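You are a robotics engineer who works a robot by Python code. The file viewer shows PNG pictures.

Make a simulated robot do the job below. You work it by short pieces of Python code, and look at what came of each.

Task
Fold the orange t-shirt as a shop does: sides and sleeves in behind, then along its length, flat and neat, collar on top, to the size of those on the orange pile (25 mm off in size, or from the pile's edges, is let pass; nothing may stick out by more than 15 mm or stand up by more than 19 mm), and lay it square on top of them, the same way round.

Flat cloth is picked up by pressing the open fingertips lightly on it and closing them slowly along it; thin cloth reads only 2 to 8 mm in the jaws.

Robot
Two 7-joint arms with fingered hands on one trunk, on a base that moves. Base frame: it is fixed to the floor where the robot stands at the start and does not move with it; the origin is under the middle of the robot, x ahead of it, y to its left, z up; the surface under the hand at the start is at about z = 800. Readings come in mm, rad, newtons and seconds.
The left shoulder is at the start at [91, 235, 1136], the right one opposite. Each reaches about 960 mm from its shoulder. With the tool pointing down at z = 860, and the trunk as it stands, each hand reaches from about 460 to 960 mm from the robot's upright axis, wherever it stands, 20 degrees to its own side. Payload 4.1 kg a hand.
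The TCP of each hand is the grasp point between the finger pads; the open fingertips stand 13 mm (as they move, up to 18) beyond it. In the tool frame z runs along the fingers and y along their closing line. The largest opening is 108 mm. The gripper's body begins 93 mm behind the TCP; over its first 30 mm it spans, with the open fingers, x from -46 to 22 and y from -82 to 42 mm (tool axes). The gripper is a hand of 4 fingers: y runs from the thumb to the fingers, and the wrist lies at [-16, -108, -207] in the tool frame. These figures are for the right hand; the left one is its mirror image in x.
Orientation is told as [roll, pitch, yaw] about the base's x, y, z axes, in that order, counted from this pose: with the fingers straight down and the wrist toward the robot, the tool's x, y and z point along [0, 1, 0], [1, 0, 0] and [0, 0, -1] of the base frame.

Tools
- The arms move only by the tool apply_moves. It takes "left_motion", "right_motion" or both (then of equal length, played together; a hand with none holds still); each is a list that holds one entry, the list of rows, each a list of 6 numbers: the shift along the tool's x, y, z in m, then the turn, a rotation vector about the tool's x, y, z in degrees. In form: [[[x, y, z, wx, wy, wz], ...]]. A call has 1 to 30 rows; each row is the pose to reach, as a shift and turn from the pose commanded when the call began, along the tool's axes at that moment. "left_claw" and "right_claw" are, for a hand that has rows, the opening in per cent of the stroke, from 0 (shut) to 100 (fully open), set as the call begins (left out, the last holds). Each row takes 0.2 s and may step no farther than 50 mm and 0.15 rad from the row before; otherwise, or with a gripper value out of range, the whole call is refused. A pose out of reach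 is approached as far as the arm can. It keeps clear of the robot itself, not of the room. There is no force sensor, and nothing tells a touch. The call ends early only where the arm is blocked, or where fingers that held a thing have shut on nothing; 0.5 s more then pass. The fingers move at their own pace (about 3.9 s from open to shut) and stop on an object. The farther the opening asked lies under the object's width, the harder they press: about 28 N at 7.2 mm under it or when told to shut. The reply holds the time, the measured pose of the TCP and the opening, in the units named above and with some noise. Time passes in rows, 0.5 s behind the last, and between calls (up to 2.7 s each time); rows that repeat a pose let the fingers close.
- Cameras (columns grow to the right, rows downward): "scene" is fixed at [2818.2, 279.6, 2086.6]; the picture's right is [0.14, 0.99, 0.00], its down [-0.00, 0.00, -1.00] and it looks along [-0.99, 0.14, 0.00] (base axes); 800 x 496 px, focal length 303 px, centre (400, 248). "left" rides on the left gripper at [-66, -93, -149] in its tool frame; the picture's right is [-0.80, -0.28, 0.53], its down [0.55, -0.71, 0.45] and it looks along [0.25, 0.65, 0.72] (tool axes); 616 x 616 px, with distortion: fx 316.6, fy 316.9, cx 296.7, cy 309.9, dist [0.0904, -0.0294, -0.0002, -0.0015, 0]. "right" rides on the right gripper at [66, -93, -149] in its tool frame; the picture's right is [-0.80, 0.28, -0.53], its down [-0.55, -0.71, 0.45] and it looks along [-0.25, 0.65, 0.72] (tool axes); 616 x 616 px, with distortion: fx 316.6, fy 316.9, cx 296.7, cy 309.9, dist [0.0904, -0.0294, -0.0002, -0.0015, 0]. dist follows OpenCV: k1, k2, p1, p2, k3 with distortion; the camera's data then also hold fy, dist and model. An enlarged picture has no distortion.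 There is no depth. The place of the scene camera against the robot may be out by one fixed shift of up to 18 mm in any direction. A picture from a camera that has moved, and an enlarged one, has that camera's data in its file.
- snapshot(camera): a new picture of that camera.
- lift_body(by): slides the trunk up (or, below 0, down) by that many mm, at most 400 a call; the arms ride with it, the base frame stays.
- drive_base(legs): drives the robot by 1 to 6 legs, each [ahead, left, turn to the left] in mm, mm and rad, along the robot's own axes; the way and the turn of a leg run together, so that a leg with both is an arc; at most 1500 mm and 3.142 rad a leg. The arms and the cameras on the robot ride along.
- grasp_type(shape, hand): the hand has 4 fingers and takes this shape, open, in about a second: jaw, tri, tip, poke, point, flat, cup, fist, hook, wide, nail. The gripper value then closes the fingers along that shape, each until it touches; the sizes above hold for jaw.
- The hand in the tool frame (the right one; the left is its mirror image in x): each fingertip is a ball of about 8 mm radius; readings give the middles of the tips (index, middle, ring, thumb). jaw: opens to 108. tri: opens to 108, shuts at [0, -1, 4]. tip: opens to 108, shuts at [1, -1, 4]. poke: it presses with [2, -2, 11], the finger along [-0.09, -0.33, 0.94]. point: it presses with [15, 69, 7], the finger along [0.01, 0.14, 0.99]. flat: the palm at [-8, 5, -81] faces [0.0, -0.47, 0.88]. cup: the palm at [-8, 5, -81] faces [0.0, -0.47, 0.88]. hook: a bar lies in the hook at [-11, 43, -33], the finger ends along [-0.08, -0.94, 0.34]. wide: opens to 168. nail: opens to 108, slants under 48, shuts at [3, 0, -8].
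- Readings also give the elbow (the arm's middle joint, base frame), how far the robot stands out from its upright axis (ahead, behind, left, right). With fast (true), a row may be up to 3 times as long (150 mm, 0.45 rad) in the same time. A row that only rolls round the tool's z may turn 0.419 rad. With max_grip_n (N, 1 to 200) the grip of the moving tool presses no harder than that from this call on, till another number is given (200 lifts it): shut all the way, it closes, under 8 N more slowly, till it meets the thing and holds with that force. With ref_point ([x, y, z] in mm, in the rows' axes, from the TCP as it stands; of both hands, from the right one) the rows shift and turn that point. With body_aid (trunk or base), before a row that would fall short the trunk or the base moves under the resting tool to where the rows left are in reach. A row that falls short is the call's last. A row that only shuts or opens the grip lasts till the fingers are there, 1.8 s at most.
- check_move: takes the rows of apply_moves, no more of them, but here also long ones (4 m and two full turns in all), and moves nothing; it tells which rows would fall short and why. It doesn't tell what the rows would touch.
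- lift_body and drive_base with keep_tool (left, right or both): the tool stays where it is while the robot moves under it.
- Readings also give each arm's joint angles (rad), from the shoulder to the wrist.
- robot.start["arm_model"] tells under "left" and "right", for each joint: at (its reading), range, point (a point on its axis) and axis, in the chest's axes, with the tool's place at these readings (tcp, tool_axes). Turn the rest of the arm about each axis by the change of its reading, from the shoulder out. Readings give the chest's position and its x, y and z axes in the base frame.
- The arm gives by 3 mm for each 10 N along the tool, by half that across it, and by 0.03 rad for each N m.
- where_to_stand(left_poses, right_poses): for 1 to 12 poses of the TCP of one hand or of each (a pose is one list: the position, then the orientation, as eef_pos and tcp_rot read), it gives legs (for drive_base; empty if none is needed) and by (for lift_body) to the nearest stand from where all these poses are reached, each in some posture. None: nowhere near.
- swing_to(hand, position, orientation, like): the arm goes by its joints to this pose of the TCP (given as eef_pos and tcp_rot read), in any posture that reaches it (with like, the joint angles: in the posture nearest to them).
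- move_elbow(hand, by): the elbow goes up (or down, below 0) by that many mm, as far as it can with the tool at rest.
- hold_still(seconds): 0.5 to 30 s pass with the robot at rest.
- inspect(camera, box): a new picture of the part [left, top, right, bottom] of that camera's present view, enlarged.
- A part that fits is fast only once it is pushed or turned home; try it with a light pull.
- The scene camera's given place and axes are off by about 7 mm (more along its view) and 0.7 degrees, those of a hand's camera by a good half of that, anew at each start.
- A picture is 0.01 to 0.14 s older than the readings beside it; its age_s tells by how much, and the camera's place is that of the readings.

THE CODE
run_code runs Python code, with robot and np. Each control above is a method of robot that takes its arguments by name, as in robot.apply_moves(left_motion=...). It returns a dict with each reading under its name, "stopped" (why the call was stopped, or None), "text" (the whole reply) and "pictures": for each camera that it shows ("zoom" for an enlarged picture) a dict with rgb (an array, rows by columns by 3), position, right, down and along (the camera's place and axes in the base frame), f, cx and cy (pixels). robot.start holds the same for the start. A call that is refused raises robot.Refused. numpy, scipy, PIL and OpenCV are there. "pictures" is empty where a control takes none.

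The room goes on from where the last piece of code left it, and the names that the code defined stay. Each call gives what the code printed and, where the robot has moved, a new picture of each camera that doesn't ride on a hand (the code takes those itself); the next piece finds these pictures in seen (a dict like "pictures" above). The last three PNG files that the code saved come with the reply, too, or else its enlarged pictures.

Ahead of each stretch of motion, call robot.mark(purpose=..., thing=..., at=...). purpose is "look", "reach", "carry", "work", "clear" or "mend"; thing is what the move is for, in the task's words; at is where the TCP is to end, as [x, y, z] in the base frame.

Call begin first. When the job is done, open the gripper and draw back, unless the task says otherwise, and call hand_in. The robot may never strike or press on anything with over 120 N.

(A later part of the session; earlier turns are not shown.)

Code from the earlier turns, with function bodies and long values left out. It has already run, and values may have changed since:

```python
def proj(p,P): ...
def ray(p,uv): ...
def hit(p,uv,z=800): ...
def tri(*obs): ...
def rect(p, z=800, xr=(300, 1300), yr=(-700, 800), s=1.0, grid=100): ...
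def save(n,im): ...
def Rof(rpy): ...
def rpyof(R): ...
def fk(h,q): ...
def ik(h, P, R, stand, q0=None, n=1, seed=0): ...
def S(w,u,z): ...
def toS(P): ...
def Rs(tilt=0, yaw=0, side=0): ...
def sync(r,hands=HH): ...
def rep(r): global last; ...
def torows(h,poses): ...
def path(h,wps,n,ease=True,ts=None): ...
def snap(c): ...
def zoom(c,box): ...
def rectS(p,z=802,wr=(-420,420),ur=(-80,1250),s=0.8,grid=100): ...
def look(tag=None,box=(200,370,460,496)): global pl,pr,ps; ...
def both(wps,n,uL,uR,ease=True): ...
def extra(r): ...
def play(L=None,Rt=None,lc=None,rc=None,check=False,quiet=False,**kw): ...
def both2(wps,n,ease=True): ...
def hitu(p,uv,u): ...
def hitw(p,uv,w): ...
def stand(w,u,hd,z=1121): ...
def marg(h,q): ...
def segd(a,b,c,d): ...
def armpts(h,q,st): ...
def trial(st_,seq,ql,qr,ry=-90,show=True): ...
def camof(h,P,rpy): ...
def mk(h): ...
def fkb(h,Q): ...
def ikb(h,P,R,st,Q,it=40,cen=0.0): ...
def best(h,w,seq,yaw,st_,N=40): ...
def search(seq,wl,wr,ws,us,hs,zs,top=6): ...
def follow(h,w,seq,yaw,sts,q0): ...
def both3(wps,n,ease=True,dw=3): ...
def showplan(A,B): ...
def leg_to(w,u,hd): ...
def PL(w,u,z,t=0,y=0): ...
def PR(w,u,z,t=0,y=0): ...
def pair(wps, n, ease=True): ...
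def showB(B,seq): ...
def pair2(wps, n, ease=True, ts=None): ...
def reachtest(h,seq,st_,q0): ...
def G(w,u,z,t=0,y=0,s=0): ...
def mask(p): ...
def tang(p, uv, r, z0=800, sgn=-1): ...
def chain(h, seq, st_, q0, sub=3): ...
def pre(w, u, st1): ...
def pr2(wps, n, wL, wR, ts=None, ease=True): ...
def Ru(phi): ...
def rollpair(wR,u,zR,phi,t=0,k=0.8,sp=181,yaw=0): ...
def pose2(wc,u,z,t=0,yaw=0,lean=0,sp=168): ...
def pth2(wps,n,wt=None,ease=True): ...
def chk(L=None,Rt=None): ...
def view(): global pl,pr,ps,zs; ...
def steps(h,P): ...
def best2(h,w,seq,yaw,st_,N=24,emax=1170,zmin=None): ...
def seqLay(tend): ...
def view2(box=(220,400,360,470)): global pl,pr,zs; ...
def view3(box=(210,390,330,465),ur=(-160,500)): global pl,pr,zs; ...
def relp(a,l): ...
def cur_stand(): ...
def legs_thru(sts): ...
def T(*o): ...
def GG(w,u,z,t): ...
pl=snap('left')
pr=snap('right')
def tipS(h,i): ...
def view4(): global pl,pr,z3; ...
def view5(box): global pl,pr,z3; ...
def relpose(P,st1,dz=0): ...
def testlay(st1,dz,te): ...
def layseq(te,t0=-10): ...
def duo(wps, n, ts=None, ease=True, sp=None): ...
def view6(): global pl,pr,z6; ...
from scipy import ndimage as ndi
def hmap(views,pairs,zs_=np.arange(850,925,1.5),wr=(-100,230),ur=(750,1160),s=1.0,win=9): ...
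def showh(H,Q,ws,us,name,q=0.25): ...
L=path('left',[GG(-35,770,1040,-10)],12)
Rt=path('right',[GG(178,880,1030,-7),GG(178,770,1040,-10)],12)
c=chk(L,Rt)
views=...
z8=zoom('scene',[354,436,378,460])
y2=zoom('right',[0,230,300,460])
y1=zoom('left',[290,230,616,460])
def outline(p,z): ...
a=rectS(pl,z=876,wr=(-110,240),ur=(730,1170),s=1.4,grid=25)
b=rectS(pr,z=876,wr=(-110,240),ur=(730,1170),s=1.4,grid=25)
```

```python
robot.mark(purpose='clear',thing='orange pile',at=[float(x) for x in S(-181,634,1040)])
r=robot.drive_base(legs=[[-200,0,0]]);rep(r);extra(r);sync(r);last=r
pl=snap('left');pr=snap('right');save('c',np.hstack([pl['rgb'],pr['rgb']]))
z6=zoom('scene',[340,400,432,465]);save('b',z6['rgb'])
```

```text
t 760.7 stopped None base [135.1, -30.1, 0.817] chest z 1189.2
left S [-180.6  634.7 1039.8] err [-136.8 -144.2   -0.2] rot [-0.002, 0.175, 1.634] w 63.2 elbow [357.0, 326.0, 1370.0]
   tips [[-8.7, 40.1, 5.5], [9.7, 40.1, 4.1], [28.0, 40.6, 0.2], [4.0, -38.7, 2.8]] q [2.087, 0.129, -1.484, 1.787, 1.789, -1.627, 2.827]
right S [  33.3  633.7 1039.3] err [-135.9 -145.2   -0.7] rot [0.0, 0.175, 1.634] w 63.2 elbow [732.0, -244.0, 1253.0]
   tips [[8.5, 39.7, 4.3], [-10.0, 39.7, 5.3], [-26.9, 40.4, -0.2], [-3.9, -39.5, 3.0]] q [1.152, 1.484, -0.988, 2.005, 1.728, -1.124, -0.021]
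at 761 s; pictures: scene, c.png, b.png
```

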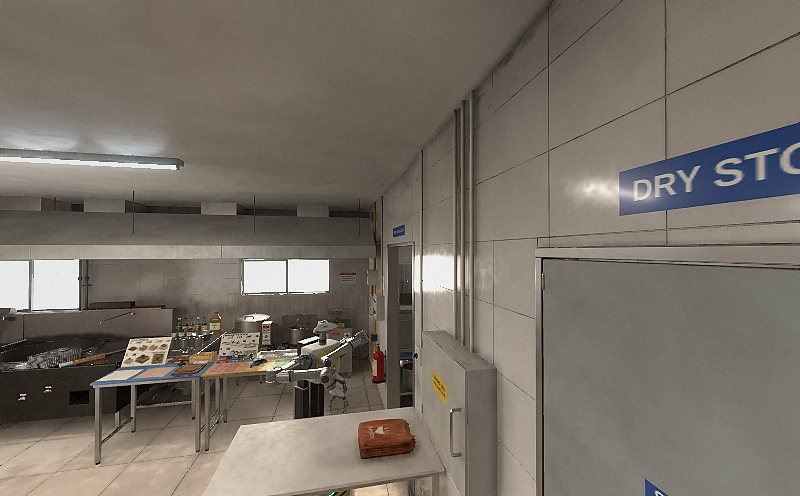

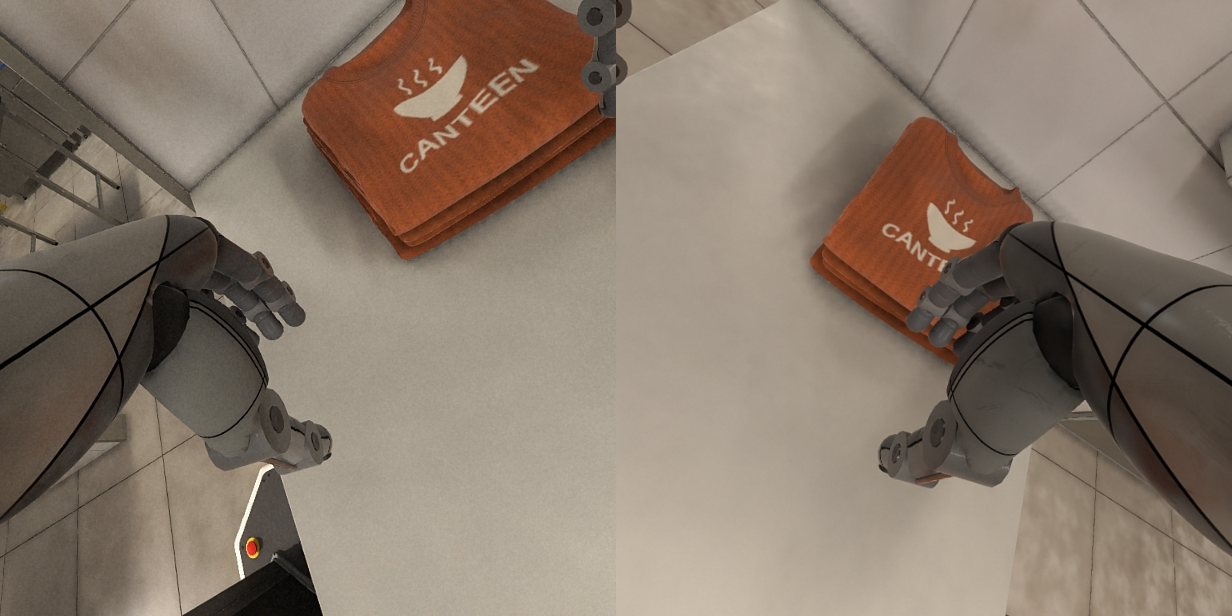

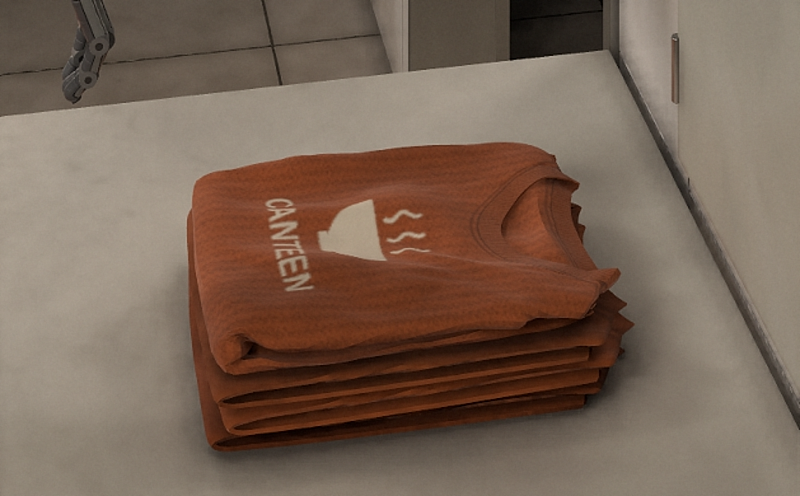

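Request:
hand_in()

```text
Handed in.
```

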